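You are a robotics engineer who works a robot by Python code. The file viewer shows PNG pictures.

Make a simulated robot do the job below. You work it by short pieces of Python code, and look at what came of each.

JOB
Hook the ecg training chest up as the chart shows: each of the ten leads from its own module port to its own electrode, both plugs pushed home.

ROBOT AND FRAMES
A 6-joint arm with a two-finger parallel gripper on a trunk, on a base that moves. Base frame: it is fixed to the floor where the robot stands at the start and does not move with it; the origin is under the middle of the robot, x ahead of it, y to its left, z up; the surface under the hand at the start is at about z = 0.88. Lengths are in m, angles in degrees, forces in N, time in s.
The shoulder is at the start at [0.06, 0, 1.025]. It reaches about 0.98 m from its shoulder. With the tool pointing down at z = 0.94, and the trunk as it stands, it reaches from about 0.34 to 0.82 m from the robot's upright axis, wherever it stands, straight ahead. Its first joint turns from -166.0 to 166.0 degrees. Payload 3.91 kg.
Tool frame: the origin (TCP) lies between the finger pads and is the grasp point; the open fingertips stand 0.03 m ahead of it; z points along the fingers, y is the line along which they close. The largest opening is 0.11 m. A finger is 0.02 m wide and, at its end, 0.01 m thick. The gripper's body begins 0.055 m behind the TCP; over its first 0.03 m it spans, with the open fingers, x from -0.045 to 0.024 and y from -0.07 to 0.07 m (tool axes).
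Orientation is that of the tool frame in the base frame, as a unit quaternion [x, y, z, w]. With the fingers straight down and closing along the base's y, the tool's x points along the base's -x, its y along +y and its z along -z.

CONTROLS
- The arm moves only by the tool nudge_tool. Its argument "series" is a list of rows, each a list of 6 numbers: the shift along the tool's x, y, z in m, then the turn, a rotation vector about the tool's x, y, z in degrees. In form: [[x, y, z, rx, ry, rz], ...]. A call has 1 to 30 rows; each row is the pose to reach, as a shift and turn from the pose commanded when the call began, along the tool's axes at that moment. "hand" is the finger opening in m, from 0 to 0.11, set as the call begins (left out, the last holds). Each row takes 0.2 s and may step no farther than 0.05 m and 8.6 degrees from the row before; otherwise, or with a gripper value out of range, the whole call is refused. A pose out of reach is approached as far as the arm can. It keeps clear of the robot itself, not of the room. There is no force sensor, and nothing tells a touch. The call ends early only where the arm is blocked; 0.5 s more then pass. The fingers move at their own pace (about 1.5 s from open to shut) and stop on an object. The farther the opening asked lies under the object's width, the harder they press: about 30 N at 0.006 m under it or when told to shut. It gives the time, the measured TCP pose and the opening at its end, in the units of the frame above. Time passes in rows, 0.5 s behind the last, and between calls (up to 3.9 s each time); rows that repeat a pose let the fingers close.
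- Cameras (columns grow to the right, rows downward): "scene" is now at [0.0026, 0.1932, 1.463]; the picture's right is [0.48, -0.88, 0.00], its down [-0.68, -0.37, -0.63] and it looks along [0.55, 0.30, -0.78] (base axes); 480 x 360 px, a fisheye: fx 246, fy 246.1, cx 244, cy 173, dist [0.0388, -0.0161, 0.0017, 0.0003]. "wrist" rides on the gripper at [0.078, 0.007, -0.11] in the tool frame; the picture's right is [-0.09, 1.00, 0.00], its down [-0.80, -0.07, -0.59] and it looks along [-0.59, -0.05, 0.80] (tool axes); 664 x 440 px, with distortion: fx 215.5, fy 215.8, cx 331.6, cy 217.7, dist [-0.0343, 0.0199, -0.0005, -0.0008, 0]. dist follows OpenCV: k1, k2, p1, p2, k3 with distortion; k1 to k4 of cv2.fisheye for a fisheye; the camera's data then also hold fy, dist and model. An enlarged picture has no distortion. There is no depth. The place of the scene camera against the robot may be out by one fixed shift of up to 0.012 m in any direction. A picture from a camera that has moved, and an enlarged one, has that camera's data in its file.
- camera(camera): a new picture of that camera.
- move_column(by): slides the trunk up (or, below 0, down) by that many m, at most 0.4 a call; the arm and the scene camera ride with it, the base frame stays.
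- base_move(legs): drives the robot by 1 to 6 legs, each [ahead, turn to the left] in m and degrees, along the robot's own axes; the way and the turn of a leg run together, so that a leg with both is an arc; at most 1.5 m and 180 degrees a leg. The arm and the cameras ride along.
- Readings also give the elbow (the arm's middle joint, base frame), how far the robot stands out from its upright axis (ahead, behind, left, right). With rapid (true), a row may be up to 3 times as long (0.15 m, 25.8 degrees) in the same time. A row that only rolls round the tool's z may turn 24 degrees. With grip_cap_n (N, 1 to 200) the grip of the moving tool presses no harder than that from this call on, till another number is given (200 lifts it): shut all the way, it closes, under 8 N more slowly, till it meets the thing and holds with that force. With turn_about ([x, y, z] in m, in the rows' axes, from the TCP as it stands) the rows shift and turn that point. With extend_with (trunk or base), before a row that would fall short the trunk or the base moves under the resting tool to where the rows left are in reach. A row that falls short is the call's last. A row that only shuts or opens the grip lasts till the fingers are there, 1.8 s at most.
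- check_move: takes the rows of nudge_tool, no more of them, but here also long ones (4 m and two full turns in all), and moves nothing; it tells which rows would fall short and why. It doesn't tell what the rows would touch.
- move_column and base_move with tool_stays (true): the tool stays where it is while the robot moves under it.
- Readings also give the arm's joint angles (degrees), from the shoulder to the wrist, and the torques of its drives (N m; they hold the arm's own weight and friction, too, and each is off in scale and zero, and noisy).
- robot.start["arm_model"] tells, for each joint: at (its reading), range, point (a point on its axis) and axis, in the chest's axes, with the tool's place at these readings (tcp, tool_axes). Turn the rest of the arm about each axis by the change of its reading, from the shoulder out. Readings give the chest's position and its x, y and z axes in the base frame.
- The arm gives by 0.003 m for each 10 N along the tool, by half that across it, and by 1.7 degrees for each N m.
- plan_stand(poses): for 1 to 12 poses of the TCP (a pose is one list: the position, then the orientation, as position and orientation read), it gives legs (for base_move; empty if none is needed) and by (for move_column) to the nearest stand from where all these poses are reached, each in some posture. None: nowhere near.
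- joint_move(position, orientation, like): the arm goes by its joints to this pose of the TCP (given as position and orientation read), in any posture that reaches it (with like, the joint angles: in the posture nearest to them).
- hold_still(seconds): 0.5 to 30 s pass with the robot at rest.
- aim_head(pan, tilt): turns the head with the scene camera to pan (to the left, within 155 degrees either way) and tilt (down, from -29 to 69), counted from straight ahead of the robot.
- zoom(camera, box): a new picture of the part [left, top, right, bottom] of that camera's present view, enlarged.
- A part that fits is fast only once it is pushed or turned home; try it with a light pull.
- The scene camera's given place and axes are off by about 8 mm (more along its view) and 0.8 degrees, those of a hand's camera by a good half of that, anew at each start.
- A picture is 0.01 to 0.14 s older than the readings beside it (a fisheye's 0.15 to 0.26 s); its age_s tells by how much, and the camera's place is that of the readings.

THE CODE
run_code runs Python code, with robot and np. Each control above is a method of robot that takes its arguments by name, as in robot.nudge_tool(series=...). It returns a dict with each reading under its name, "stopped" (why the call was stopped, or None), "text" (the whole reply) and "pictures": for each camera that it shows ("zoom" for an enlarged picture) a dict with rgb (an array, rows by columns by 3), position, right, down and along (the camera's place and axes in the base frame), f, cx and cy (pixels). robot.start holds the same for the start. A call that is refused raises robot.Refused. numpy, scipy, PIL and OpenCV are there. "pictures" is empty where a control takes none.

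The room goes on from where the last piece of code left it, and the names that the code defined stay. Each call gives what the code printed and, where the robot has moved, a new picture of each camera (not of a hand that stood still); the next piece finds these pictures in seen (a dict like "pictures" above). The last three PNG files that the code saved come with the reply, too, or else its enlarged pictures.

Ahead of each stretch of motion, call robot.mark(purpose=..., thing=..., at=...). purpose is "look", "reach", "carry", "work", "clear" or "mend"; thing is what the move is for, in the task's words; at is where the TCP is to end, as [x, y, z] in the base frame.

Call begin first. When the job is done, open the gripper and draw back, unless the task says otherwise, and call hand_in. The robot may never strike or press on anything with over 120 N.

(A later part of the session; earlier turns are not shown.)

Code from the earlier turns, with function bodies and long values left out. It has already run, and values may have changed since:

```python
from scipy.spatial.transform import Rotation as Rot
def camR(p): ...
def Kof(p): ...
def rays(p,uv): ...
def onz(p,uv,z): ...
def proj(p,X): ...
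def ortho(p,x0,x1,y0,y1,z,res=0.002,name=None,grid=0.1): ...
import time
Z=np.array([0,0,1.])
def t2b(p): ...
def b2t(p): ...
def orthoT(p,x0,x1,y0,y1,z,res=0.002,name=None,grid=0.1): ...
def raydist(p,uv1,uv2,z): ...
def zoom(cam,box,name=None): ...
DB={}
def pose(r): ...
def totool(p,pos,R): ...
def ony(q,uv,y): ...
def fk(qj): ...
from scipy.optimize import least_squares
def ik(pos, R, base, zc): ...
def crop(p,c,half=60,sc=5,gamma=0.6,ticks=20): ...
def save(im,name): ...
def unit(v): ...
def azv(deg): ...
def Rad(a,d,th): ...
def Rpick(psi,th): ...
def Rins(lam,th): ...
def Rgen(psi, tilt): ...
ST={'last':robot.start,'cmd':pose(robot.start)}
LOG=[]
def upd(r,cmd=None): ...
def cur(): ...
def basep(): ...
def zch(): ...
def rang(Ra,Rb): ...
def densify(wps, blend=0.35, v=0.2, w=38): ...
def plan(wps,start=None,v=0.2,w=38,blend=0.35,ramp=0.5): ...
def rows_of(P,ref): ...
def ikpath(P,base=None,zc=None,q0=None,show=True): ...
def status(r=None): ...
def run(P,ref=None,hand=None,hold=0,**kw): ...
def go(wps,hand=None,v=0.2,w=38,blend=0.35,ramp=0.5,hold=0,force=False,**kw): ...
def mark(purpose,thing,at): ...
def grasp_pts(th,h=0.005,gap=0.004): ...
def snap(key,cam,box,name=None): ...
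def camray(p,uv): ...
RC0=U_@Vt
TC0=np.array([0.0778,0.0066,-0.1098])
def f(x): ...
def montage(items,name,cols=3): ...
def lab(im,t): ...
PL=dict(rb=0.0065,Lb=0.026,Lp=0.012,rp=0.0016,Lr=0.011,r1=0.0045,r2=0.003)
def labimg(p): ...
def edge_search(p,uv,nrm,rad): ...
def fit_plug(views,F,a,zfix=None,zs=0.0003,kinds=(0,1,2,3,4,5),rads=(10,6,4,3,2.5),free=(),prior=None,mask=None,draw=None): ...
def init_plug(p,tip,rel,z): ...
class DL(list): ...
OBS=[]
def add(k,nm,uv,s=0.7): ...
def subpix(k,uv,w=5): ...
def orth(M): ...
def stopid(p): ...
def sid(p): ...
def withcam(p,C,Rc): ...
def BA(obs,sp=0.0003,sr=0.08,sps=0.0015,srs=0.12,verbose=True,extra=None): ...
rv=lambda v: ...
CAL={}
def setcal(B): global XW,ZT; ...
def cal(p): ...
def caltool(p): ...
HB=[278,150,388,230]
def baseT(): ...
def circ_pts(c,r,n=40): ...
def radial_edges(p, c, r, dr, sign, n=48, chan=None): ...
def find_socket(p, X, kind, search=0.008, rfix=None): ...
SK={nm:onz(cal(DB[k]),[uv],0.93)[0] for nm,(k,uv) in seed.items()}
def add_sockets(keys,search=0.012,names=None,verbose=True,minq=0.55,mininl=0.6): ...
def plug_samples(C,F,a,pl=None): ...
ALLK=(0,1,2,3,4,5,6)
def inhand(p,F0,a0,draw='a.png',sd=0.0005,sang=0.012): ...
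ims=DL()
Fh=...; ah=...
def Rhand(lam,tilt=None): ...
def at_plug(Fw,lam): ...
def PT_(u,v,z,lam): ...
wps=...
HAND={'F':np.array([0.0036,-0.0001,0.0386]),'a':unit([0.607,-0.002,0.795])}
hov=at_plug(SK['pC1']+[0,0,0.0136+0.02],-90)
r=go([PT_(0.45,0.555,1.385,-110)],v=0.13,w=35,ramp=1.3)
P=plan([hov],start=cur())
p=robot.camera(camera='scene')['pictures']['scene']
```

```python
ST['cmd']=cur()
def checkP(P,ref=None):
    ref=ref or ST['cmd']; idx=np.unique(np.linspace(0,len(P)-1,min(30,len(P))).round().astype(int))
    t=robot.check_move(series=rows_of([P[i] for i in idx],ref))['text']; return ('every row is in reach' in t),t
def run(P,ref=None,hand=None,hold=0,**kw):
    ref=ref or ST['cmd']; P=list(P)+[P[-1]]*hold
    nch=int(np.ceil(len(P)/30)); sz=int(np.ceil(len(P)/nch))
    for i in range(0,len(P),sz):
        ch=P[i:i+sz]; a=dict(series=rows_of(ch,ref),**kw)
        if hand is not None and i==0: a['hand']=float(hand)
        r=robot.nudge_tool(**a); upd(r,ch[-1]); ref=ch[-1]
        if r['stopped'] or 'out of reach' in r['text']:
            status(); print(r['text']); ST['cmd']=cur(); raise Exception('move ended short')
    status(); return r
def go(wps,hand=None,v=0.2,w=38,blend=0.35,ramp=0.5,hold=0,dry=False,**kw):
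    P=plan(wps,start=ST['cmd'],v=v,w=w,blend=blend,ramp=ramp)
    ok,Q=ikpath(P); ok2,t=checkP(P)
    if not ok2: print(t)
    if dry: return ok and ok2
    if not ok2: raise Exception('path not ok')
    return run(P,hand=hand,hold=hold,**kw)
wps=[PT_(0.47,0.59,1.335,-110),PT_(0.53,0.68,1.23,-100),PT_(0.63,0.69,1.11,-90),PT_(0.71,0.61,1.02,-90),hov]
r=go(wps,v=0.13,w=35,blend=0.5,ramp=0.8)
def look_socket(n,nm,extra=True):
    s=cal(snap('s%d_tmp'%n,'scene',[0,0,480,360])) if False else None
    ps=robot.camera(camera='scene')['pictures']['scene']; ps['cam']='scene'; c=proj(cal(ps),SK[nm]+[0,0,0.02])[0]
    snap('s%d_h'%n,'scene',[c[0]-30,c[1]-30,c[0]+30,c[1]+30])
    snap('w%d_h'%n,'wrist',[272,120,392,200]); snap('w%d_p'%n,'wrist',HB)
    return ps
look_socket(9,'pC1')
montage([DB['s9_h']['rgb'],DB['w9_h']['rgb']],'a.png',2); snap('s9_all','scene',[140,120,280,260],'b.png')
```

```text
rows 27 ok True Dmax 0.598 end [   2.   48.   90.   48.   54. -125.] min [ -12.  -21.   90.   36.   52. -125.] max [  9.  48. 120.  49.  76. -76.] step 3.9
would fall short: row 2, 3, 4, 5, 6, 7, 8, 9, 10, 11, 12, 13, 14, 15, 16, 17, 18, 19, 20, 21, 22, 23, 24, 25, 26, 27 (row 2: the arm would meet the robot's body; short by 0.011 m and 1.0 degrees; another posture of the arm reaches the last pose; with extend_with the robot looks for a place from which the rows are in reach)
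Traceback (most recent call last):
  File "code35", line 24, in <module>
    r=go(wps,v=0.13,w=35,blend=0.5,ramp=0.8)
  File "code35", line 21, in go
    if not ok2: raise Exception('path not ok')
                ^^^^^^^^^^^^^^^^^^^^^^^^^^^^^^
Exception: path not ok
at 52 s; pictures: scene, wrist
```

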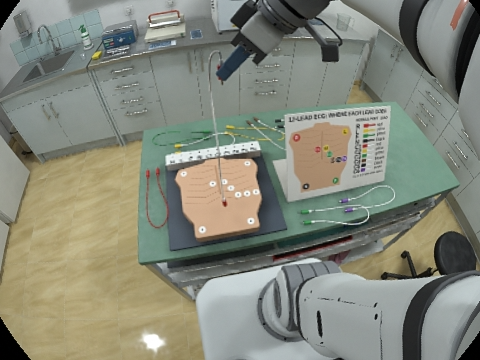

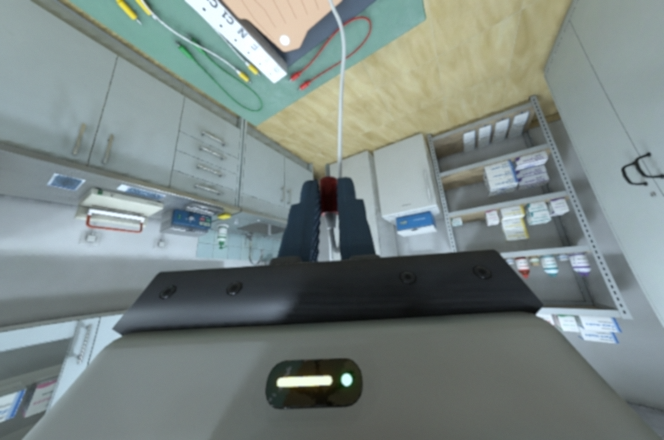

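```python
def q2pose(q):
    p,R,_=fk(q); b=basep(); Rb=rv([0,0,b[2]]); return Rb@p+[b[0],b[1],zch()],Rb@R
import re
def first_bad(t):
    m=re.search(r'\(row (\d+)',t); return int(m.group(1)) if m else None
qc=np.array(ST['last']['joint angles'],float)
for q4 in (112,):
  for q2 in (-30,-20,-15,-10,-5,0,5,10,15,20,30):
    qs=[np.r_[25,qc[1:]],np.array([25,q2,0,q4,30,70,-70.])]; q1s=np.arange(20,-61,-4)
    qs+=[np.array([q1,q2,0,q4,30,70,-70.]) for q1 in q1s]
    t=robot.check_move(series=rows_of([q2pose(q) for q in qs],ST['cmd']))['text']; fb=first_bad(t)
    print(q4,q2,'free' if fb is None else (fb, q1s[fb-3] if fb>2 else None), t[-0:][:0])
```

```text
112 -30 free 
112 -20 (5, np.int64(12)) 
112 -15 free 
112 -10 free 
112 -5 free 
112 0 free 
112 5 free 
112 10 free 
112 15 free 
112 20 free 
112 30 free
at 52 s; pictures: scene, wrist
```

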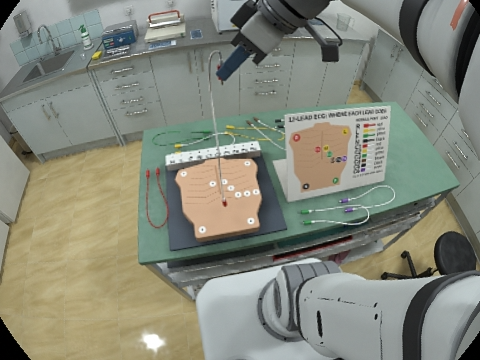

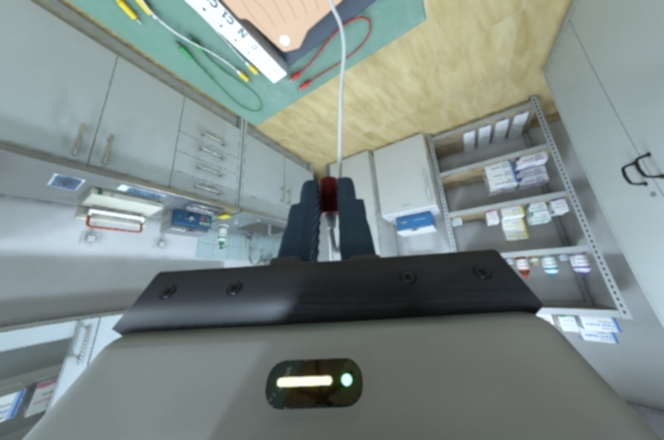

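```python
for q2 in (-30,-20,-15,-10,0,10,20):
    qs=[np.r_[25,qc[1:]],np.array([25,q2,0,112,30,70,-70.])]; q1s=np.arange(20,-61,-4)
    qs+=[np.array([q1,q2,0,112,30,70,-70.]) for q1 in q1s]
    t=robot.check_move(series=rows_of([q2pose(q) for q in qs],ST['cmd']))['text']; print(q2,t[:260])
```

```text
-30 every row is in reach
-20 would fall short: row 5, 6, 7, 8, 9, 10, 11, 12, 13, 14, 15, 16, 17, 18, 19, 20, 21, 22, 23 (row 5: the arm would meet the robot's body; short by 0.014 m and 2.0 degrees; another posture of the arm reaches the last pose; with extend_with the robot looks for a 
-15 every row is in reach
-10 every row is in reach
0 every row is in reach
10 every row is in reach
20 every row is in reach
at 52 s; pictures: scene, wrist
```

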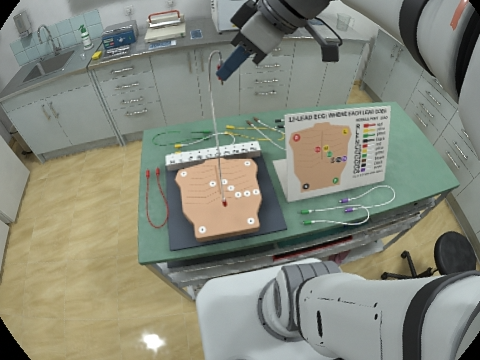

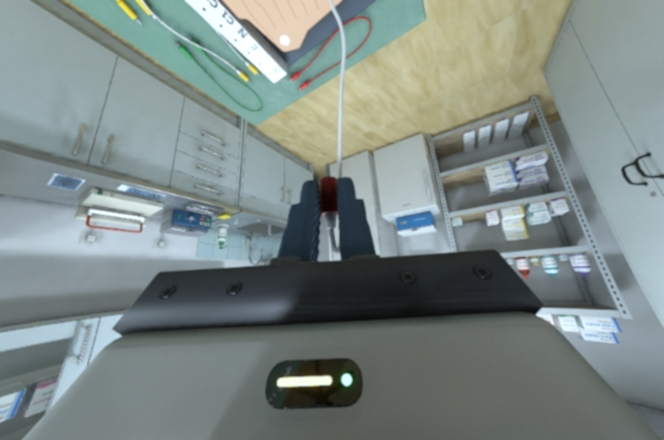

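```python
def look_socket(n,nm):
    ps=robot.camera(camera='scene')['pictures']['scene']; ps['cam']='scene'; c=proj(cal(ps),SK[nm]+[0,0,0.02])[0]
    snap('s%d_h'%n,'scene',[c[0]-30,c[1]-30,c[0]+30,c[1]+30])
    snap('w%d_h'%n,'wrist',[272,120,392,200]); snap('w%d_p'%n,'wrist',HB)
    return ps
wps=[PT_(0.475,0.545,1.345,-118),PT_(0.50,0.62,1.29,-110),PT_(0.545,0.68,1.22,-100),PT_(0.63,0.69,1.11,-90),PT_(0.71,0.61,1.02,-90),hov]
r=go(wps,v=0.13,w=35,blend=0.5,ramp=0.8)
look_socket(9,'pC1')
montage([DB['s9_h']['rgb'],DB['w9_h']['rgb']],'a.png',2); snap('s9_all','scene',[140,120,280,260],'b.png')
```

```text
rows 27 ok True Dmax 0.598 end [   2.   48.   90.   48.   54. -125.] min [ -12.  -21.   90.   36.   52. -125.] max [  9.  48. 120.  49.  76. -76.] step 4.0
would fall short: row 2, 3, 4, 5, 6, 7, 8, 9, 10, 11, 12, 13, 14, 15, 16, 17, 18, 19, 20, 21, 22, 23, 24, 25, 26, 27 (row 2: the arm would meet the robot's body; short by 0.011 m and 0.0 degrees; another posture of the arm reaches the last pose; with extend_with the robot looks for a place from which the rows are in reach)
Traceback (most recent call last):
  File "code38", line 8, in <module>
    r=go(wps,v=0.13,w=35,blend=0.5,ramp=0.8)
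  File "code35", line 21, in go
    if not ok2: raise Exception('path not ok')
                ^^^^^^^^^^^^^^^^^^^^^^^^^^^^^^
Exception: path not ok
at 52 s; pictures: scene, wrist
```

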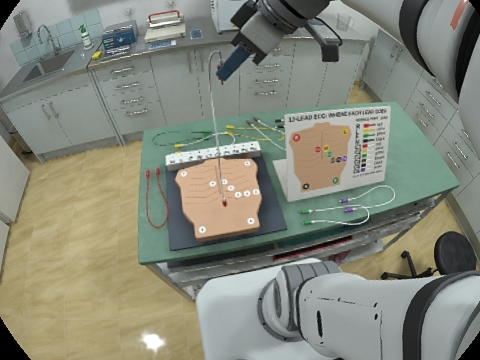

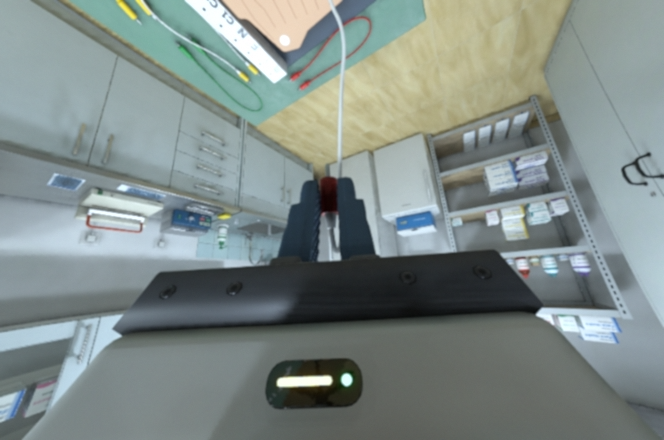

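```python
for q4 in (100,113,125):
  out=[]
  for q2 in (-28,-26,-24,-22,-20,-18,-16,-14,-12):
    qs=[np.r_[25,qc[1:]],np.array([25,q2,0,q4,30,70,-70.])]; q1s=np.arange(24,-31,-2)
    qs+=[np.array([q1,q2,0,q4,30,70,-70.]) for q1 in q1s]
    t=robot.check_move(series=rows_of([q2pose(q) for q in qs],ST['cmd']))['text']; fb=first_bad(t)
    out.append((q2,'free' if fb is None else (int(q1s[fb-3]) if fb>2 else 'row%d'%fb)))
  print(q4,out)
```

```text
100 [(-28, 'row2'), (-26, 'row2'), (-24, 'free'), (-22, 'free'), (-20, 12), (-18, 'free'), (-16, 'free'), (-14, 'free'), (-12, 'free')]
113 [(-28, 'free'), (-26, 'free'), (-24, 'free'), (-22, 'free'), (-20, 14), (-18, 'free'), (-16, 'free'), (-14, 'free'), (-12, 'free')]
125 [(-28, 'free'), (-26, 'free'), (-24, 'free'), (-22, 'free'), (-20, 12), (-18, 'free'), (-16, 'free'), (-14, 'free'), (-12, 'free')]
at 52 s; pictures: scene, wrist
```

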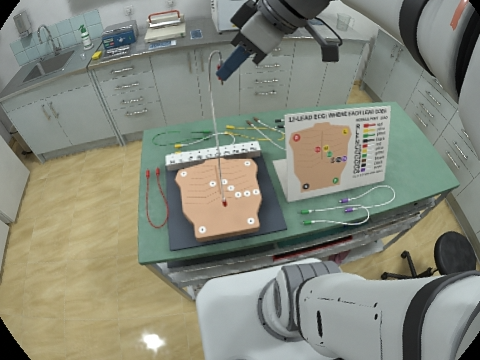

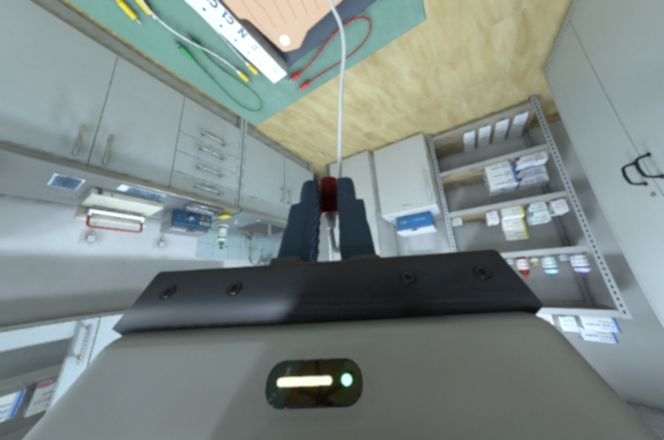

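```python
rest=[PT_(0.50,0.62,1.29,-110),PT_(0.545,0.68,1.22,-100),PT_(0.63,0.69,1.11,-90),PT_(0.71,0.61,1.02,-90),hov]
print(b2t(cur()[0]+cur()[1]@HAND['F']))
for first,ramp in [(PT_(0.475,0.545,1.345,-118),0.3),(PT_(0.475,0.545,1.345,-118),0.5),(PT_(0.48,0.54,1.36,-110),0.5),(PT_(0.47,0.52,1.35,-115),0.6),(PT_(0.46,0.50,1.36,-115),0.6),(PT_(0.475,0.56,1.35,-110),0.4)]:
    P=plan([first]+rest,start=ST['cmd'],v=0.13,w=35,blend=0.5,ramp=ramp); ok,Q=ikpath(P,show=False); print(ramp,Q[:4,:2].round(1).tolist(),checkP(P)[0])
```

```text
[0.4556 0.5382 1.3904]
0.3 [[8.7, -21.0], [7.7, -19.7], [5.5, -18.0], [2.1, -16.2]] False
0.5 [[8.8, -21.2], [8.2, -20.3], [6.8, -18.8], [3.9, -17.1]] False
0.5 [[9.1, -20.6], [9.1, -18.2], [7.8, -15.2], [4.5, -14.2]] False
0.6 [[9.4, -21.1], [10.4, -20.1], [11.5, -18.4], [8.8, -16.7]] False
0.6 [[9.8, -21.2], [11.9, -20.5], [14.9, -19.0], [12.5, -17.6]] False
0.4 [[8.5, -20.8], [7.1, -18.8], [4.8, -16.4], [1.8, -14.7]] False
at 52 s; pictures: scene, wrist
```

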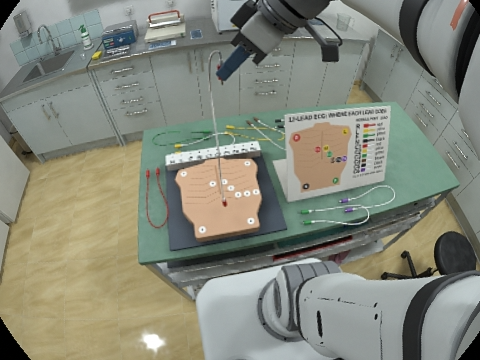

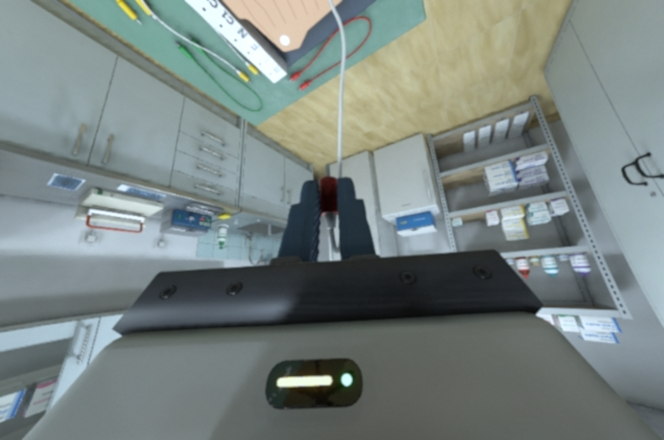

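```python
for first,ramp in [(PT_(0.48,0.54,1.36,-110),0.5),(PT_(0.46,0.50,1.36,-115),0.6)]:
    P=plan([first]+rest,start=ST['cmd'],v=0.13,w=35,blend=0.5,ramp=ramp); t=checkP(P)[1]; print(t[t.find('(row'):][:90])
for q2 in (-26,-22,-20,-18,-14,-10,-5):
    out=[]
    for q1 in (24,20,16,12,8,4,0,-8):
        q=qc.copy(); q[0]=q1; q[1]=q2
        t=robot.check_move(series=rows_of([q2pose(q)],ST['cmd']))['text']; out.append('ok' if 'every' in t else re.search(r'short by ([\d.]+)',t).group(1))
    print(q2,out)
```

```text
(row 1: the arm would meet the robot's body; short by 0.004 m and 1.0 degrees; another pos
(row 2: the arm would meet the robot's body; short by 0.015 m and 1.0 degrees; another pos
-26 ['ok', 'ok', 'ok', 'ok', 'ok', 'ok', 'ok', 'ok']
-22 ['ok', 'ok', 'ok', 'ok', 'ok', 'ok', 'ok', 'ok']
-20 ['ok', 'ok', '0.04', '0.02', '0.009', '0.026', 'ok', 'ok']
-18 ['0.086', '0.069', '0.05', '0.032', '0.022', '0.032', '0.05', 'ok']
-14 ['0.109', '0.088', '0.071', '0.056', '0.049', '0.052', '0.064', '0.1']
-10 ['0.128', '0.111', '0.095', '0.083', '0.076', '0.077', '0.085', '0.113']
-5 ['0.155', '0.14', '0.126', '0.116', '0.11', '0.11', '0.114', '0.137']
at 52 s; pictures: scene, wrist
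```

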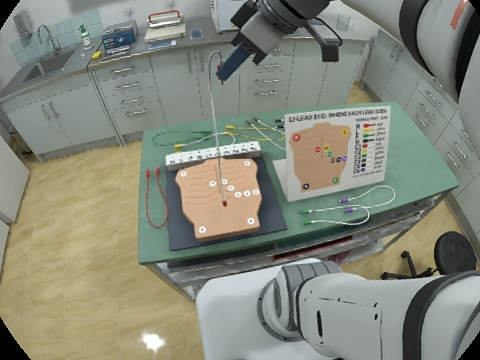

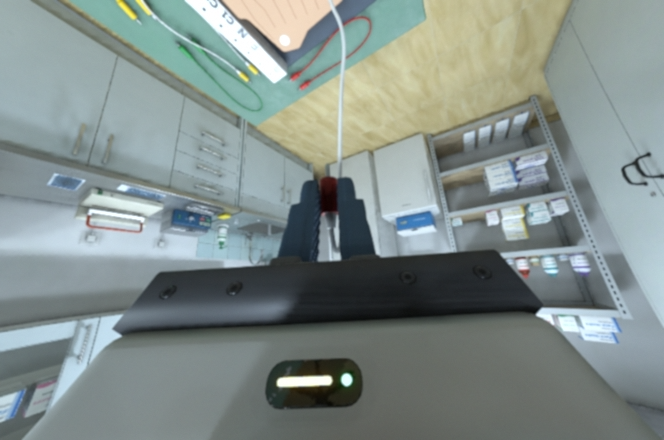

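```python
rest=[PT_(0.52,0.69,1.23,-100),PT_(0.63,0.69,1.11,-90),PT_(0.71,0.61,1.02,-90),hov]
good=None
for first in [PT_(0.445,0.62,1.34,-112),PT_(0.44,0.61,1.35,-112),PT_(0.435,0.62,1.34,-110),PT_(0.44,0.62,1.37,-112),PT_(0.43,0.63,1.34,-112)]:
    P=plan([first]+rest,start=ST['cmd'],v=0.13,w=35,blend=0.5,ramp=0.8); ok,Q=ikpath(P,show=False); c=checkP(P)[0]; print(Q[:7,:2].round(1).tolist(),c)
    if c and good is None: good=first
if good is not None:
    r=go([good]+rest,v=0.13,w=35,blend=0.5,ramp=0.8)
    look_socket(9,'pC1')
    montage([DB['s9_h']['rgb'],DB['w9_h']['rgb']],'a.png',2); snap('s9_all','scene',[140,120,280,260],'b.png')
```

```text
[[8.5, -21.5], [6.9, -21.6], [4.1, -21.7], [0.2, -21.6], [-3.9, -20.9], [-7.2, -19.0], [-9.5, -16.3]] True
[[8.5, -21.5], [6.9, -21.7], [4.1, -21.9], [0.2, -22.0], [-3.9, -21.1], [-6.9, -19.0], [-8.8, -16.1]] True
[[8.5, -21.5], [6.9, -21.7], [4.3, -21.9], [0.5, -22.1], [-3.7, -21.5], [-7.1, -19.7], [-9.4, -16.9]] True
[[8.4, -21.5], [6.5, -21.7], [3.4, -21.9], [-1.1, -21.9], [-5.7, -21.0], [-8.7, -19.0], [-10.2, -16.2]] True
[[8.5, -21.5], [6.8, -21.9], [4.0, -22.3], [-0.1, -22.8], [-4.7, -22.6], [-8.5, -21.1], [-11.0, -18.4]] True
rows 28 ok True Dmax 0.598 end [   2.   48.   90.   48.   54. -125.] min [ -13.  -22.   90.   36.   52. -125.] max [  8.  48. 122.  49.  76. -73.] step 4.1
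t 57.7 stop None tcpT [0.7246 0.5587 0.9973] err(mm,T) [-1.3  0.6 -0.5] rot err [-0.25  0.36  0.26] open 0.0113 zc 1.1747 q [1.4, 48.2, 0.0, 90.4, 48.1, 54.3, -125.0] tau [0.91, -26.2, 0.0, -6.57, 0.46, 0.39, 0.0]
at 58 s; pictures: scene, wrist, a.png, b.png
```

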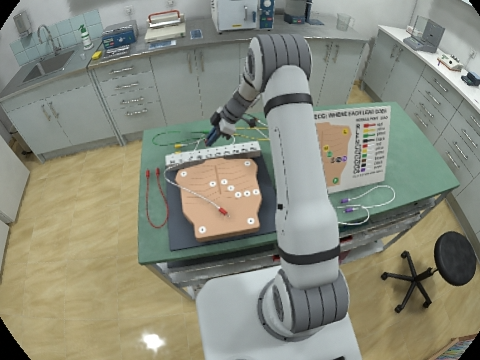

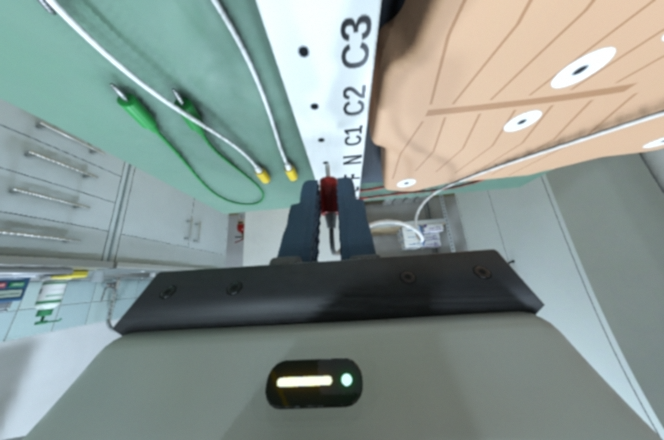

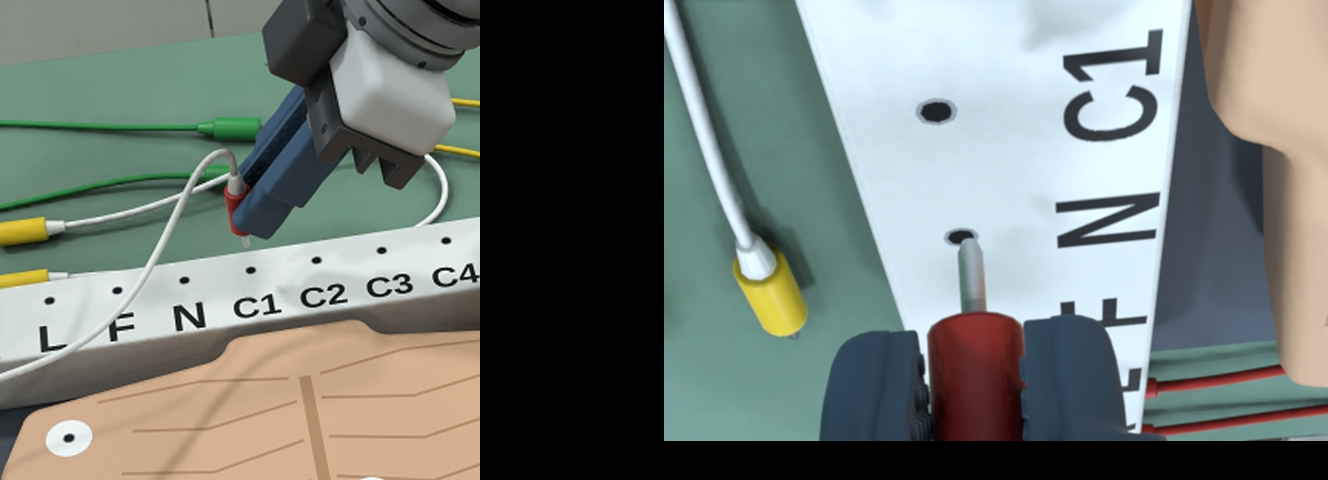

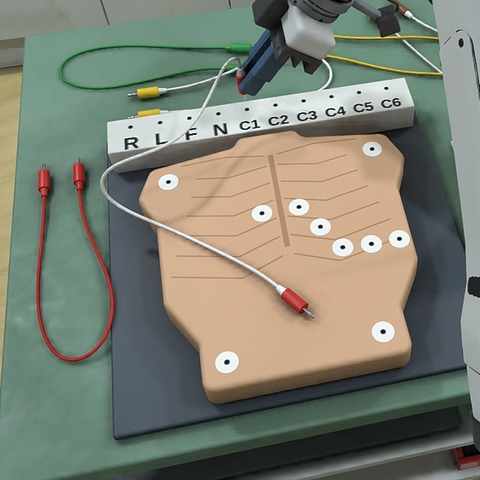

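```python
WFULL=dict(robot.start['pictures']['wrist'])
def wfull():
    tp,tR=cur(); return withcam(WFULL,tp+tR@CAL['TC'],tR@CAL['RC'])
def wvisible(uv):
    u,v=uv
    if not(8<u<656 and 8<v<255): return False
    if v>175 and 275<u<380: return False
    return True
def snap_sockets(n,names=None,maxn=6):
    w=wfull(); todo=[]
    for nm in (names or SK):
        if (SK[nm]-w['position'])@w['along']<0.03: continue
        uv=proj(w,SK[nm])[0]
        if wvisible(uv) and rays(w,[uv])[0]@unit(SK[nm]-w['position'])>0.9999: todo.append((np.linalg.norm(SK[nm]-w['position']),nm,uv))
    todo.sort(); keys=[]; boxes=[]
    for _,nm,uv in todo:
        if any(b[0]+14<uv[0]<b[2]-14 and b[1]+10<uv[1]<b[3]-10 for b in boxes): continue
        if len(keys)>=maxn: break
        x0=np.clip(uv[0]-60,0,544); y0=np.clip(uv[1]-40,0,360); b=[x0,y0,x0+120,y0+80]; boxes.append(b); k='w%d_k%d'%(n,len(keys)); snap(k,'wrist',b); keys.append(k)
    return keys
ks=snap_sockets(9); print(ks)
snap('s9_m1','scene',[160,125,220,185]); snap('s9_m2','scene',[205,120,265,180]); snap('s9_ch1','scene',[200,150,265,215]); snap('s9_ch2','scene',[195,185,260,250])
add_sockets(ks+['w9_h'],search=0.007,mininl=0.7); add_sockets(['s9_h','s9_m1','s9_m2','s9_ch1','s9_ch2'],search=0.005)
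montage([DB[k]['rgb'] for k in ks],'a.png',2)
```

```text
['w9_k0', 'w9_k1', 'w9_k2', 'w9_k3', 'w9_k4', 'w9_k5']
w9_k0 pC3 [ 1.4 -0.6] r2.20
w9_k1 pC1 [ 1.5 -1.5] r2.13; pC2 [ 1.4 -1.1] r2.17
w9_k2 pN [ 1.3 -2.2] r2.11; pC1 [ 1.5 -1.5] r2.14; pC2 [ 1.4 -1.1] r2.17
w9_k3 eC2 [ 3.  -1.1] r10.85
w9_k4 eC1 [ 3.1 -1.5] r10.90
w9_k5 eR [ 2.6 -3. ] r10.83
w9_h pN [ 1.3 -2.2] r2.11; pC1 [ 1.5 -1.6] r2.14
s9_h pL [ 1.7 -0. ] r2.35; pF [ 1.7 -0. ] r2.34; pN [ 1.7 -0.1] r2.25; pC1 [ 1.8 -0.1] r2.41; pC2 [ 1.8 -0.1] r2.32; pC3 [ 1.6 -0.1] r2.34; pC4 [ 1.7 -0.3] r2.38; eR [1.4 0.1] r10.89
s9_m1 pR [2.  0.2] r2.33; pL [ 1.6 -0.1] r2.35; pF [1.8 0. ] r2.32; pN [1.7 0. ] r2.28; pC1 [ 1.9 -0.1] r2.32; pC2 [ 1.7 -0.1] r2.35; eC1 [ 1.  -0.1] r10.88; eR [1.4 0.1] r10.87
s9_m2 pC1 [ 1.8 -0.1] r2.30; pC2 [ 1.8 -0.1] r2.34; pC3 [ 1.6 -0.1] r2.35; pC4 [ 1.7 -0.2] r2.33; pC5 [ 1.8 -0.2] r2.34; pC6 [ 1.8 -0.3] r2.30; eL [ 0.9 -0.3] r10.90
s9_ch1 pC1 [1.9 0.1] r2.33; eL [ 1.  -0.1] r10.85; eC1 [ 1.2 -0.1] r10.86; eC2 [ 1.1 -0.1] r10.92; eC3 [ 1.  -0.1] r10.85; eC4 [ 1.  -0.1] r10.90; eC5 [ 0.8 -0.1] r10.87; eC6 [ 0.7 -0.1] r10.88
s9_ch2 eC3 [ 0.8 -0.1] r10.84; eC4 [ 0.7 -0.1] r10.88; eC5 [ 0.6 -0.1] r10.90; eC6 [ 0.5 -0.1] r10.89; eN [ 0.7 -0.2] r10.88; eF [ 0.5 -0.1] r10.88
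at 58 s; pictures: a.png
```

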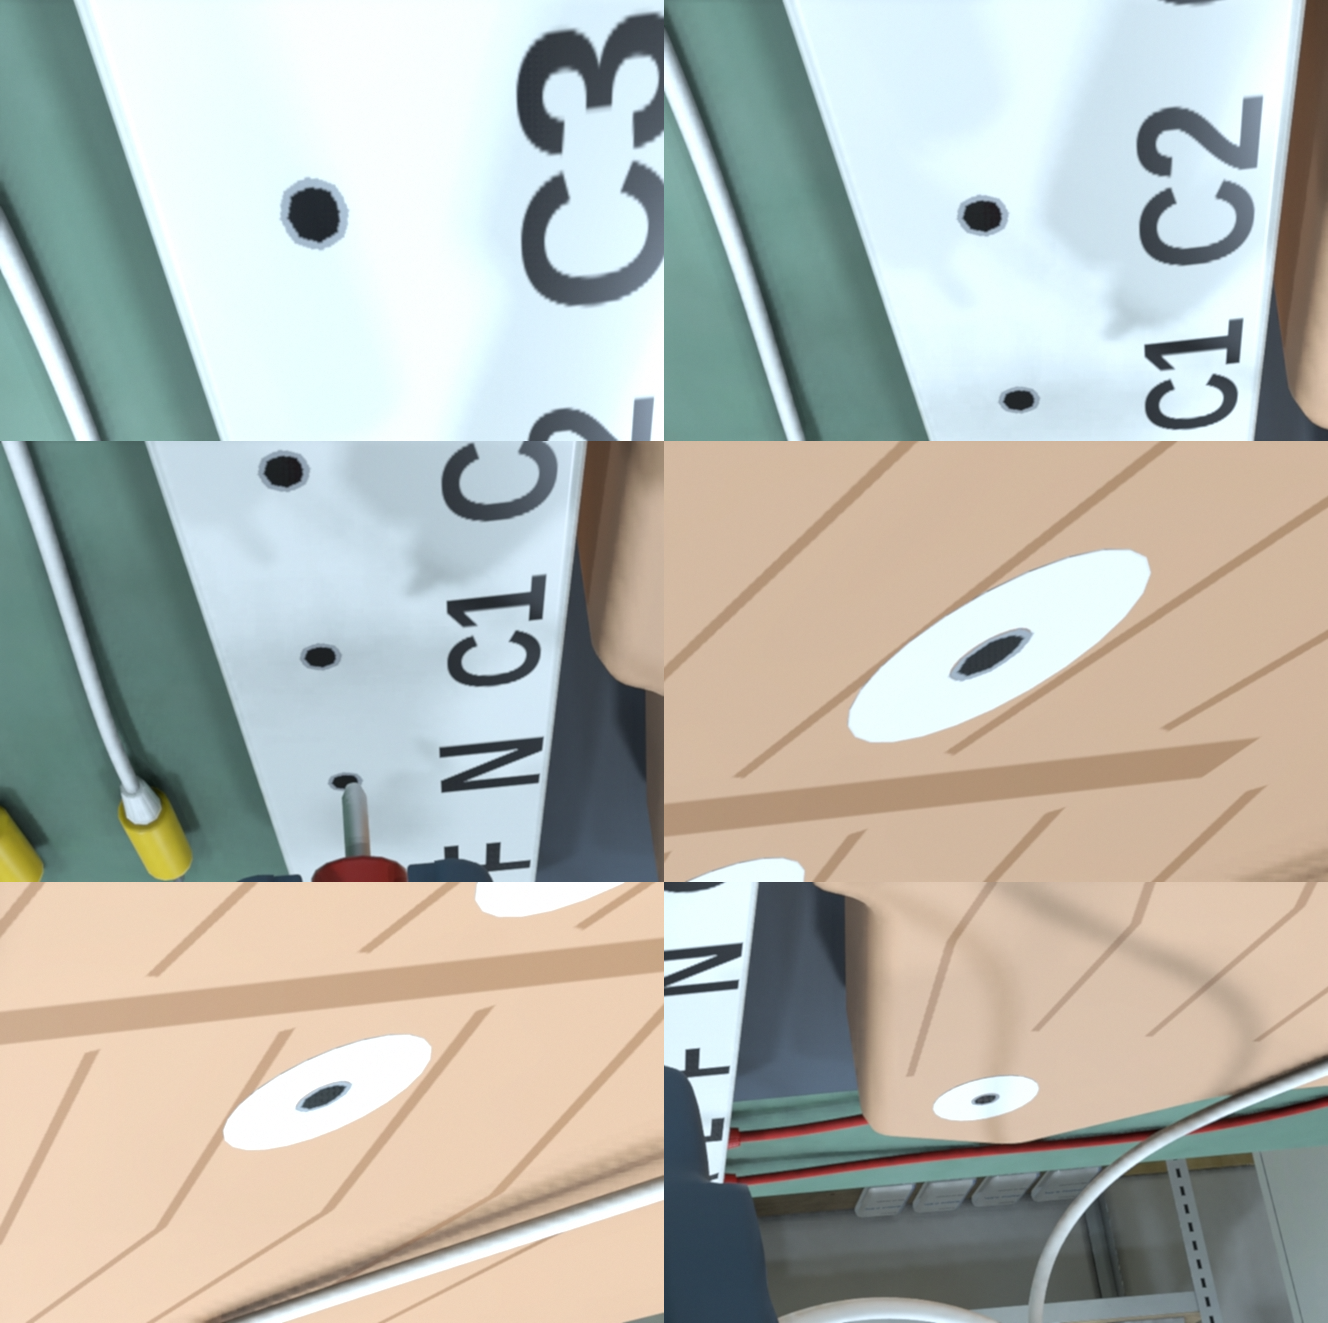

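```python
def BA(obs,sp=0.3,sr=0.08,sps=1.5,srs=0.1,verbose=True,plane=True,prev=None):
    # names: str = world landmark; ('fin',sx,sy) finger corner; ('t',name) tool-fixed point
    isw=lambda nm:isinstance(nm,str)
    X0={}
    for nm in sorted({o[1] for o in obs if isw(o[1])}):
        A=np.zeros((3,3)); b=np.zeros(3)
        for k,n_,uv,s in obs:
            if n_==nm: p=cal(DB[k]); d=rays(p,[uv])[0]; M=np.eye(3)-np.outer(d,d); A+=M; b+=M@p['position']
        if np.linalg.eigvalsh(A)[0]>0.002: X0[nm]=np.linalg.solve(A,b)
    obs=[o for o in obs if not isw(o[1]) or o[1] in X0]; lms=list(X0); tls=sorted({o[1] for o in obs if not isw(o[1]) and o[1][0]=='t'})
    stops=sorted({stopid(DB[o[0]]) for o in obs if DB[o[0]]['cam']=='wrist' or not isw(o[1])}); sst=sorted({sid(DB[o[0]]) for o in obs if DB[o[0]]['cam']=='scene'})
    N=len(obs); isW=np.array([DB[o[0]]['cam']=='wrist' for o in obs]); ist=np.array([stops.index(stopid(DB[o[0]])) if stopid(DB[o[0]]) in stops else 0 for o in obs]); iss=np.array([sst.index(sid(DB[o[0]])) if DB[o[0]]['cam']=='scene' else 0 for o in obs])
    TP=np.array([DB[o[0]]['tool'][0] for o in obs]); TR=np.array([DB[o[0]]['tool'][1] for o in obs]); CP=np.array([DB[o[0]]['position'] for o in obs]); CR=np.array([orth(camR(DB[o[0]])) for o in obs])
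    nn=np.array([(lambda d:d[:2]/d[2])(camray(DB[o[0]],o[2])) for o in obs]); wt=np.array([DB[o[0]]['f']/o[3] for o in obs])
    kind=np.array([0 if isw(o[1]) else (1 if o[1][0]=='fin' else 2) for o in obs]); il=np.array([lms.index(o[1]) if isw(o[1]) else 0 for o in obs]); it=np.array([tls.index(o[1]) if k==2 else 0 for o,k in zip(obs,kind)])
    sx=np.array([o[1][1] if k==1 else 0 for o,k in zip(obs,kind)]); sy=np.array([o[1][2] if k==1 else 0 for o,k in zip(obs,kind)]); op=np.array([DB[o[0]]['open'] for o in obs])
    n0=17; n1=n0+6*len(stops); n2=n1+6*len(sst); n3=n2+3*len(lms); n4=n3+3*max(1,len(tls)); x0=np.zeros(n4); x0[12:17]=[9.5,29,0.5,930.5,930.5]; x0[n2:n3]=np.array([X0[n] for n in lms]).ravel()*1000; x0[n3:]=np.tile([12,0,49.],max(1,len(tls)))
    ie=[i for i,n in enumerate(lms) if n in SK and n[0]=='e']; ip=[i for i,n in enumerate(lms) if n in SK and n[0]=='p']
    mv=lambda M,v:np.einsum('nij,nj->ni',M,v)
    def f(x):
        S=x[n0:n1].reshape(-1,6); Q=x[n1:n2].reshape(-1,6); L=x[n2:n3].reshape(-1,3); T=x[n3:].reshape(-1,3)
        tp=TP+S[ist,:3]/1000; tR=rv(S[:,3:])[ist]@TR
        C=np.where(isW[:,None],tp+tR@(TC0+x[:3]/1000),CP+CR@x[6:9]/1000+Q[iss,:3]/1000)
        R=np.where(isW[:,None,None],tR@(rv(x[3:6])@RC0),rv(Q[:,3:])[iss]@CR@rv(x[9:12]))
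        Xt=np.where((kind==1)[:,None],np.c_[sx*x[12],sy*(op*500+x[14]),np.full(N,x[13])],T[it])/1000
        X=np.where((kind==0)[:,None],L[il]/1000,tp+mv(tR,Xt)); c=mv(R.transpose(0,2,1),X-C)
        return np.concatenate([((c[:,:2]/c[:,2:]-nn)*wt[:,None]).ravel(),x[:3]/4,x[3:6]/0.4,x[6:9]/10,x[9:12]/0.7,[(x[13]-29)/3],(S/([sp]*3+[sr]*3)).ravel(),(Q/([sps]*3+[srs]*3)).ravel(),(L[ie,2]-x[15])/0.05,(L[ip,2]-x[16])/0.05,(T-[12,0,49]).ravel()/20])
    s=least_squares(f,x0,loss='soft_l1',f_scale=2.0,x_scale='jac',max_nfev=30); x=s.x; sd=np.sqrt(np.diag(np.linalg.pinv(s.jac.T@s.jac)))
    def toolof(p):
        i=n0+6*stops.index(stopid(p)); return p['tool'][0]+x[i:i+3]/1000, rv(x[i+3:i+6])@p['tool'][1]
    def camof(p):
        if p['cam']=='wrist':
            tp,tR=toolof(p); return withcam(p,tp+tR@(TC0+x[0:3]/1000),tR@rv(x[3:6])@RC0)
        i=n1+6*sst.index(sid(p)); Rc=orth(camR(p)); return withcam(p,p['position']+Rc@x[6:9]/1000+x[i:i+3]/1000,rv(x[i+3:i+6])@Rc@rv(x[9:12]))
    out=dict(x=x,sd=sd,L={n:x[n2+3*i:n2+3*i+3]/1000 for i,n in enumerate(lms)},Lsd={n:sd[n2+3*i:n2+3*i+3] for i,n in enumerate(lms)},T={n[1]:x[n3+3*i:n3+3*i+3]/1000 for i,n in enumerate(tls)},toolof=toolof,camof=camof)
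    if verbose:
        print('wrist',x[:6].round(2),sd[:6].round(2)); print('scene',x[6:12].round(2),sd[6:12].round(2)); print('finger,planes',x[12:17].round(2),sd[12:17].round(2))
        print('stops rms',np.sqrt((x[n0:n1].reshape(-1,6)**2).mean(0)).round(2),'scene stops rms',np.sqrt((x[n1:n2].reshape(-1,6)**2).mean(0)).round(2))
        r=s.fun[:2*N].reshape(-1,2); print('rms',np.sqrt((r**2).mean()),'T',out['T'],sd[n3:].round(2))
        for o,e in zip(obs,r):
            if np.abs(e).max()>3: print('  big',o[0],o[1],(e*o[3]).round(1))
    return out
OBS=[o for o in OBS if not(o[0] in('w9_h','w9_k2') and o[1]=='pN') and not (o[0]=='w6_m' and o[1]=='pC2')]
t0=time.time(); B=BA(OBS); print(time.time()-t0)
for nm in SK: print(nm,b2t(B['L'][nm]),B['Lsd'][nm].round(2))
setcal(B)
for nm in SK: SK[nm]=B['L'][nm].copy()
tp,tR=B['toolof'](DB['w9_h']); print('tool corr',b2t(tp-cur()[0])*1000)
ims=DL()
Fh,ah,info=inhand(DB['w9_p'],HAND['F'],HAND['a'],ims); print('wrist only',Fh,ah,info)
vs=[B['camof'](DB['w9_p']),B['camof'](DB['s9_h'])]
F1,a1_,info=fit_plug(vs,tp+tR@Fh,tR@ah,kinds=ALLK,draw=ims,mask=lambda p,S,K:np.where(K==0,0.15,1.0),rads=(6,4,3,2.5)); print('two views',(F1-tp)@tR,a1_@tR,info,'tip-hole',b2t(F1+a1_*PL['Lp']-SK['pC1'])*1000, b2t(a1_))
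print('wrist only tip-hole',b2t(tp+tR@(Fh+ah*PL['Lp'])-SK['pC1'])*1000)
montage(ims,'a.png',3)
```

```text
wrist [-1.74  1.85  4.01 -0.18 -0.14  0.18] [0.39 0.29 0.83 0.08 0.08 0.07]
scene [ 0.58 -0.67  6.15 -0.02  0.04 -0.48] [1.31 1.36 1.3  0.09 0.08 0.07]
finger,planes [  9.91  28.46   1.37 930.52 931.28] [0.09 0.93 0.18 0.89 0.88]
stops rms [0.19 1.08 0.36 0.17 0.13 0.07] scene stops rms [1.   0.85 0.78 0.08 0.05 0.05]
rms 0.929439950008845 T {} [20. 20. 20.]
  big s0_grip ('fin', 1, 1) [-2.1 -1. ]
  big w0_t1 ('fin', 1, -1) [ 3.7 -1.5]
  big w0_t1 ('fin', -1, -1) [ 4.  -0.7]
  big w0_t2 ('fin', -1, 1) [-1.2  5.7]
  big w1_t ('fin', 1, -1) [-3.6  0.3]
  big w1_t ('fin', 1, 1) [5.5 0.3]
6.084207773208618
pR [0.7275 0.7151 0.9313] [0.48 1.32 0.88]
pL [0.7279 0.681  0.9313] [0.45 1.27 0.88]
pF [0.7282 0.6469 0.9313] [0.42 1.23 0.88]
pN [0.7285 0.6129 0.9313] [0.4  1.18 0.88]
pC1 [0.7288 0.5788 0.9313] [0.37 1.14 0.88]
pC2 [0.7291 0.5448 0.9313] [0.37 1.1  0.88]
pC3 [0.7294 0.5107 0.9313] [0.37 1.07 0.88]
pC4 [0.7296 0.4767 0.9313] [0.39 1.03 0.88]
pC5 [0.7299 0.4426 0.9313] [0.41 1.   0.88]
pC6 [0.7302 0.4086 0.9313] [0.43 0.97 0.88]
eL [0.6398 0.4459 0.9305] [0.39 0.9  0.89]
eC1 [0.5753 0.5804 0.9305] [0.42 0.99 0.89]
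eC2 [0.5756 0.5404 0.9305] [0.4  0.94 0.88]
eC3 [0.5456 0.522  0.9305] [0.4  0.9  0.89]
eC4 [0.5157 0.5038 0.9305] [0.41 0.86 0.89]
eC5 [0.5139 0.4738 0.9305] [0.41 0.83 0.89]
eC6 [0.5142 0.4437 0.9305] [0.4  0.8  0.89]
eR [0.6377 0.6761 0.9306] [0.46 1.16 0.89]
eN [0.4122 0.6337 0.9305] [0.59 0.96 0.89]
eF [0.4134 0.4837 0.9305] [0.48 0.8  0.89]
tool corr [0.8135 2.0656 0.7045]
wrist only [ 0.0039 -0.0002  0.0391] [ 0.6353 -0.0044  0.7722] {'med': 0.21, 'inl': 36, 'n': 41}
two views [ 0.0047 -0.0002  0.0377] [ 0.6457 -0.0023  0.7636] {'med': 0.38, 'inl': 71, 'n': 81} tip-hole [-3.5025  0.1855 20.2524] [-0.0042 -0.0559 -0.9984]
wrist only tip-hole [-3.4037  1.8444 19.5257]
at 58 s; pictures: a.png
```

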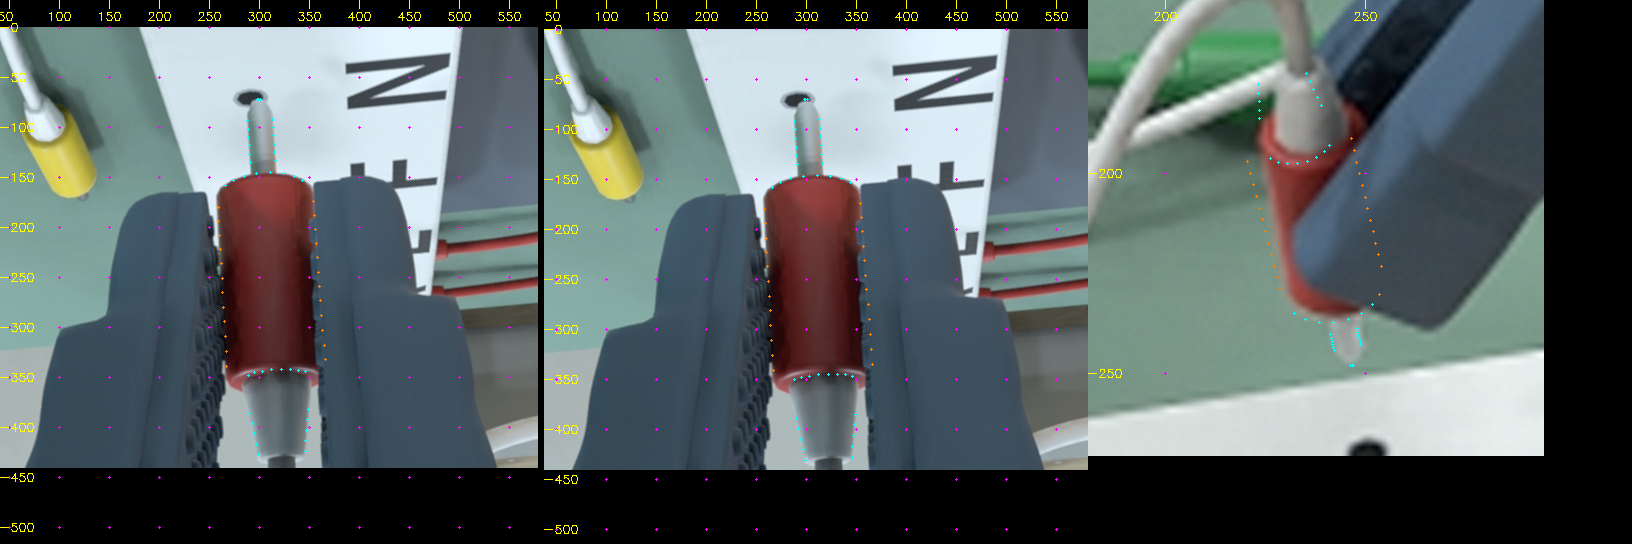

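```python
for k in ['w0_t1','w1_t','w2_c1','w3_c1','w4_c1','w5_c1','w6_m','w7_m1','w9_h']:
    q=totool(DB[k],*DB[k]['tool']); 
    try: tp,tR=B['toolof'](DB[k]); c=((tp-DB[k]['tool'][0])*1000).round(2),np.degrees(Rot.from_matrix(tR@DB[k]['tool'][1].T).as_rotvec()).round(2)
    except: c=None
    print(k,((q['position']-TC0)*1000).round(2),np.degrees(Rot.from_matrix(orth(camR(q))@RC0.T).as_rotvec()).round(2),c)
for l in LOG:
    p,R=pose(l); b=l['robot x, y, heading']; ca=np.array(l['chest axes']).T; pf,Rf,_=fk(l['joint angles']); 
    print(l['time'],b,l['chest position'],((ca@pf+l['chest position']-p)*1000).round(1))
```

```text
w0_t1 [-0.2 -0.3  0.1] [-0.05  0.02  0.04] (array([-0.15, -0.25, -0.26]), array([ 0.16, -0.09, -0.04]))
w1_t [ 0.12  0.05 -0.13] [ 0.05 -0.02 -0.04] (array([-0.1 , -0.28,  0.01]), array([-0.08,  0.02,  0.05]))
w2_c1 [-0.31 -0.01 -0.71] [ 0.2   0.04 -0.03] (array([-0.4 , -1.38,  0.11]), array([0.02, 0.04, 0.02]))
w3_c1 [-0.56  0.16 -0.32] [ 0.09  0.02 -0.08] None
w4_c1 [-0.56  0.16 -0.32] [ 0.08  0.02 -0.08] None
w5_c1 [-0.45 -1.34  0.26] [ 0.15 -0.01  0.03] None
w6_m [-0.36 -2.44 -0.66] [-0.13  0.12 -0.1 ] (array([0.05, 0.1 , 0.13]), array([ 0.17, -0.08,  0.03]))
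w7_m1 [ 1.08 -0.15  1.99] [ 0.03 -0.04  0.09] (array([ 0.18,  0.06, -0.45]), array([ 0.34, -0.26, -0.15]))
w9_h [1.45 1.28 0.5 ] [ 0.06 -0.05  0.04] (array([0.01, 2.22, 0.7 ]), array([-0.06, -0.13, -0.06]))
2.3 [-0.0015, 0.0008, -0.1] [0.0016, -0.0007, 1.0244] [ 1.4 -1.1 -0.5]
4.1 [-0.0015, 0.0008, -0.1] [0.0014, -0.0008, 1.0245] [ 1.2 -1.1 -0.2]
5.4 [-0.0015, 0.0008, -0.1] [0.0014, -0.0008, 1.0245] [ 0.8 -0.2 -0.7]
6.4 [-0.0015, 0.0008, -0.1] [0.0015, -0.0008, 1.0244] [ 0.9 -0.2 -1. ]
10.3 [-0.0015, 0.0008, -0.1] [0.0012, -0.0008, 1.0244] [ 1.1 -1.5 -1.2]
12.7 [-0.0015, 0.0008, -0.1] [0.0001, -0.0, 1.1737] [ 0.1 -0.5 -1. ]
34.1 [-0.1725, 0.4067, 23.1] [-0.1718, 0.4114, 1.1745] [ 0.3 -1.9  0.5]
35.7 [-0.1725, 0.4067, 23.0] [-0.172, 0.4111, 1.1745] [ 0.3 -1.9  0.5]
40.2 [-0.0983, 0.4455, 21.2] [-0.0984, 0.4428, 1.1747] [-0.6 -0.5 -0.6]
46.9 [-0.0983, 0.4455, 21.2] [-0.0985, 0.4428, 1.1747] [-0.9 -0.9  1.1]
57.7 [-0.0983, 0.4455, 21.2] [-0.0982, 0.443, 1.1747] [-1.3 -1.   0.1]
at 58 s; pictures: none, as the robot has not moved
```

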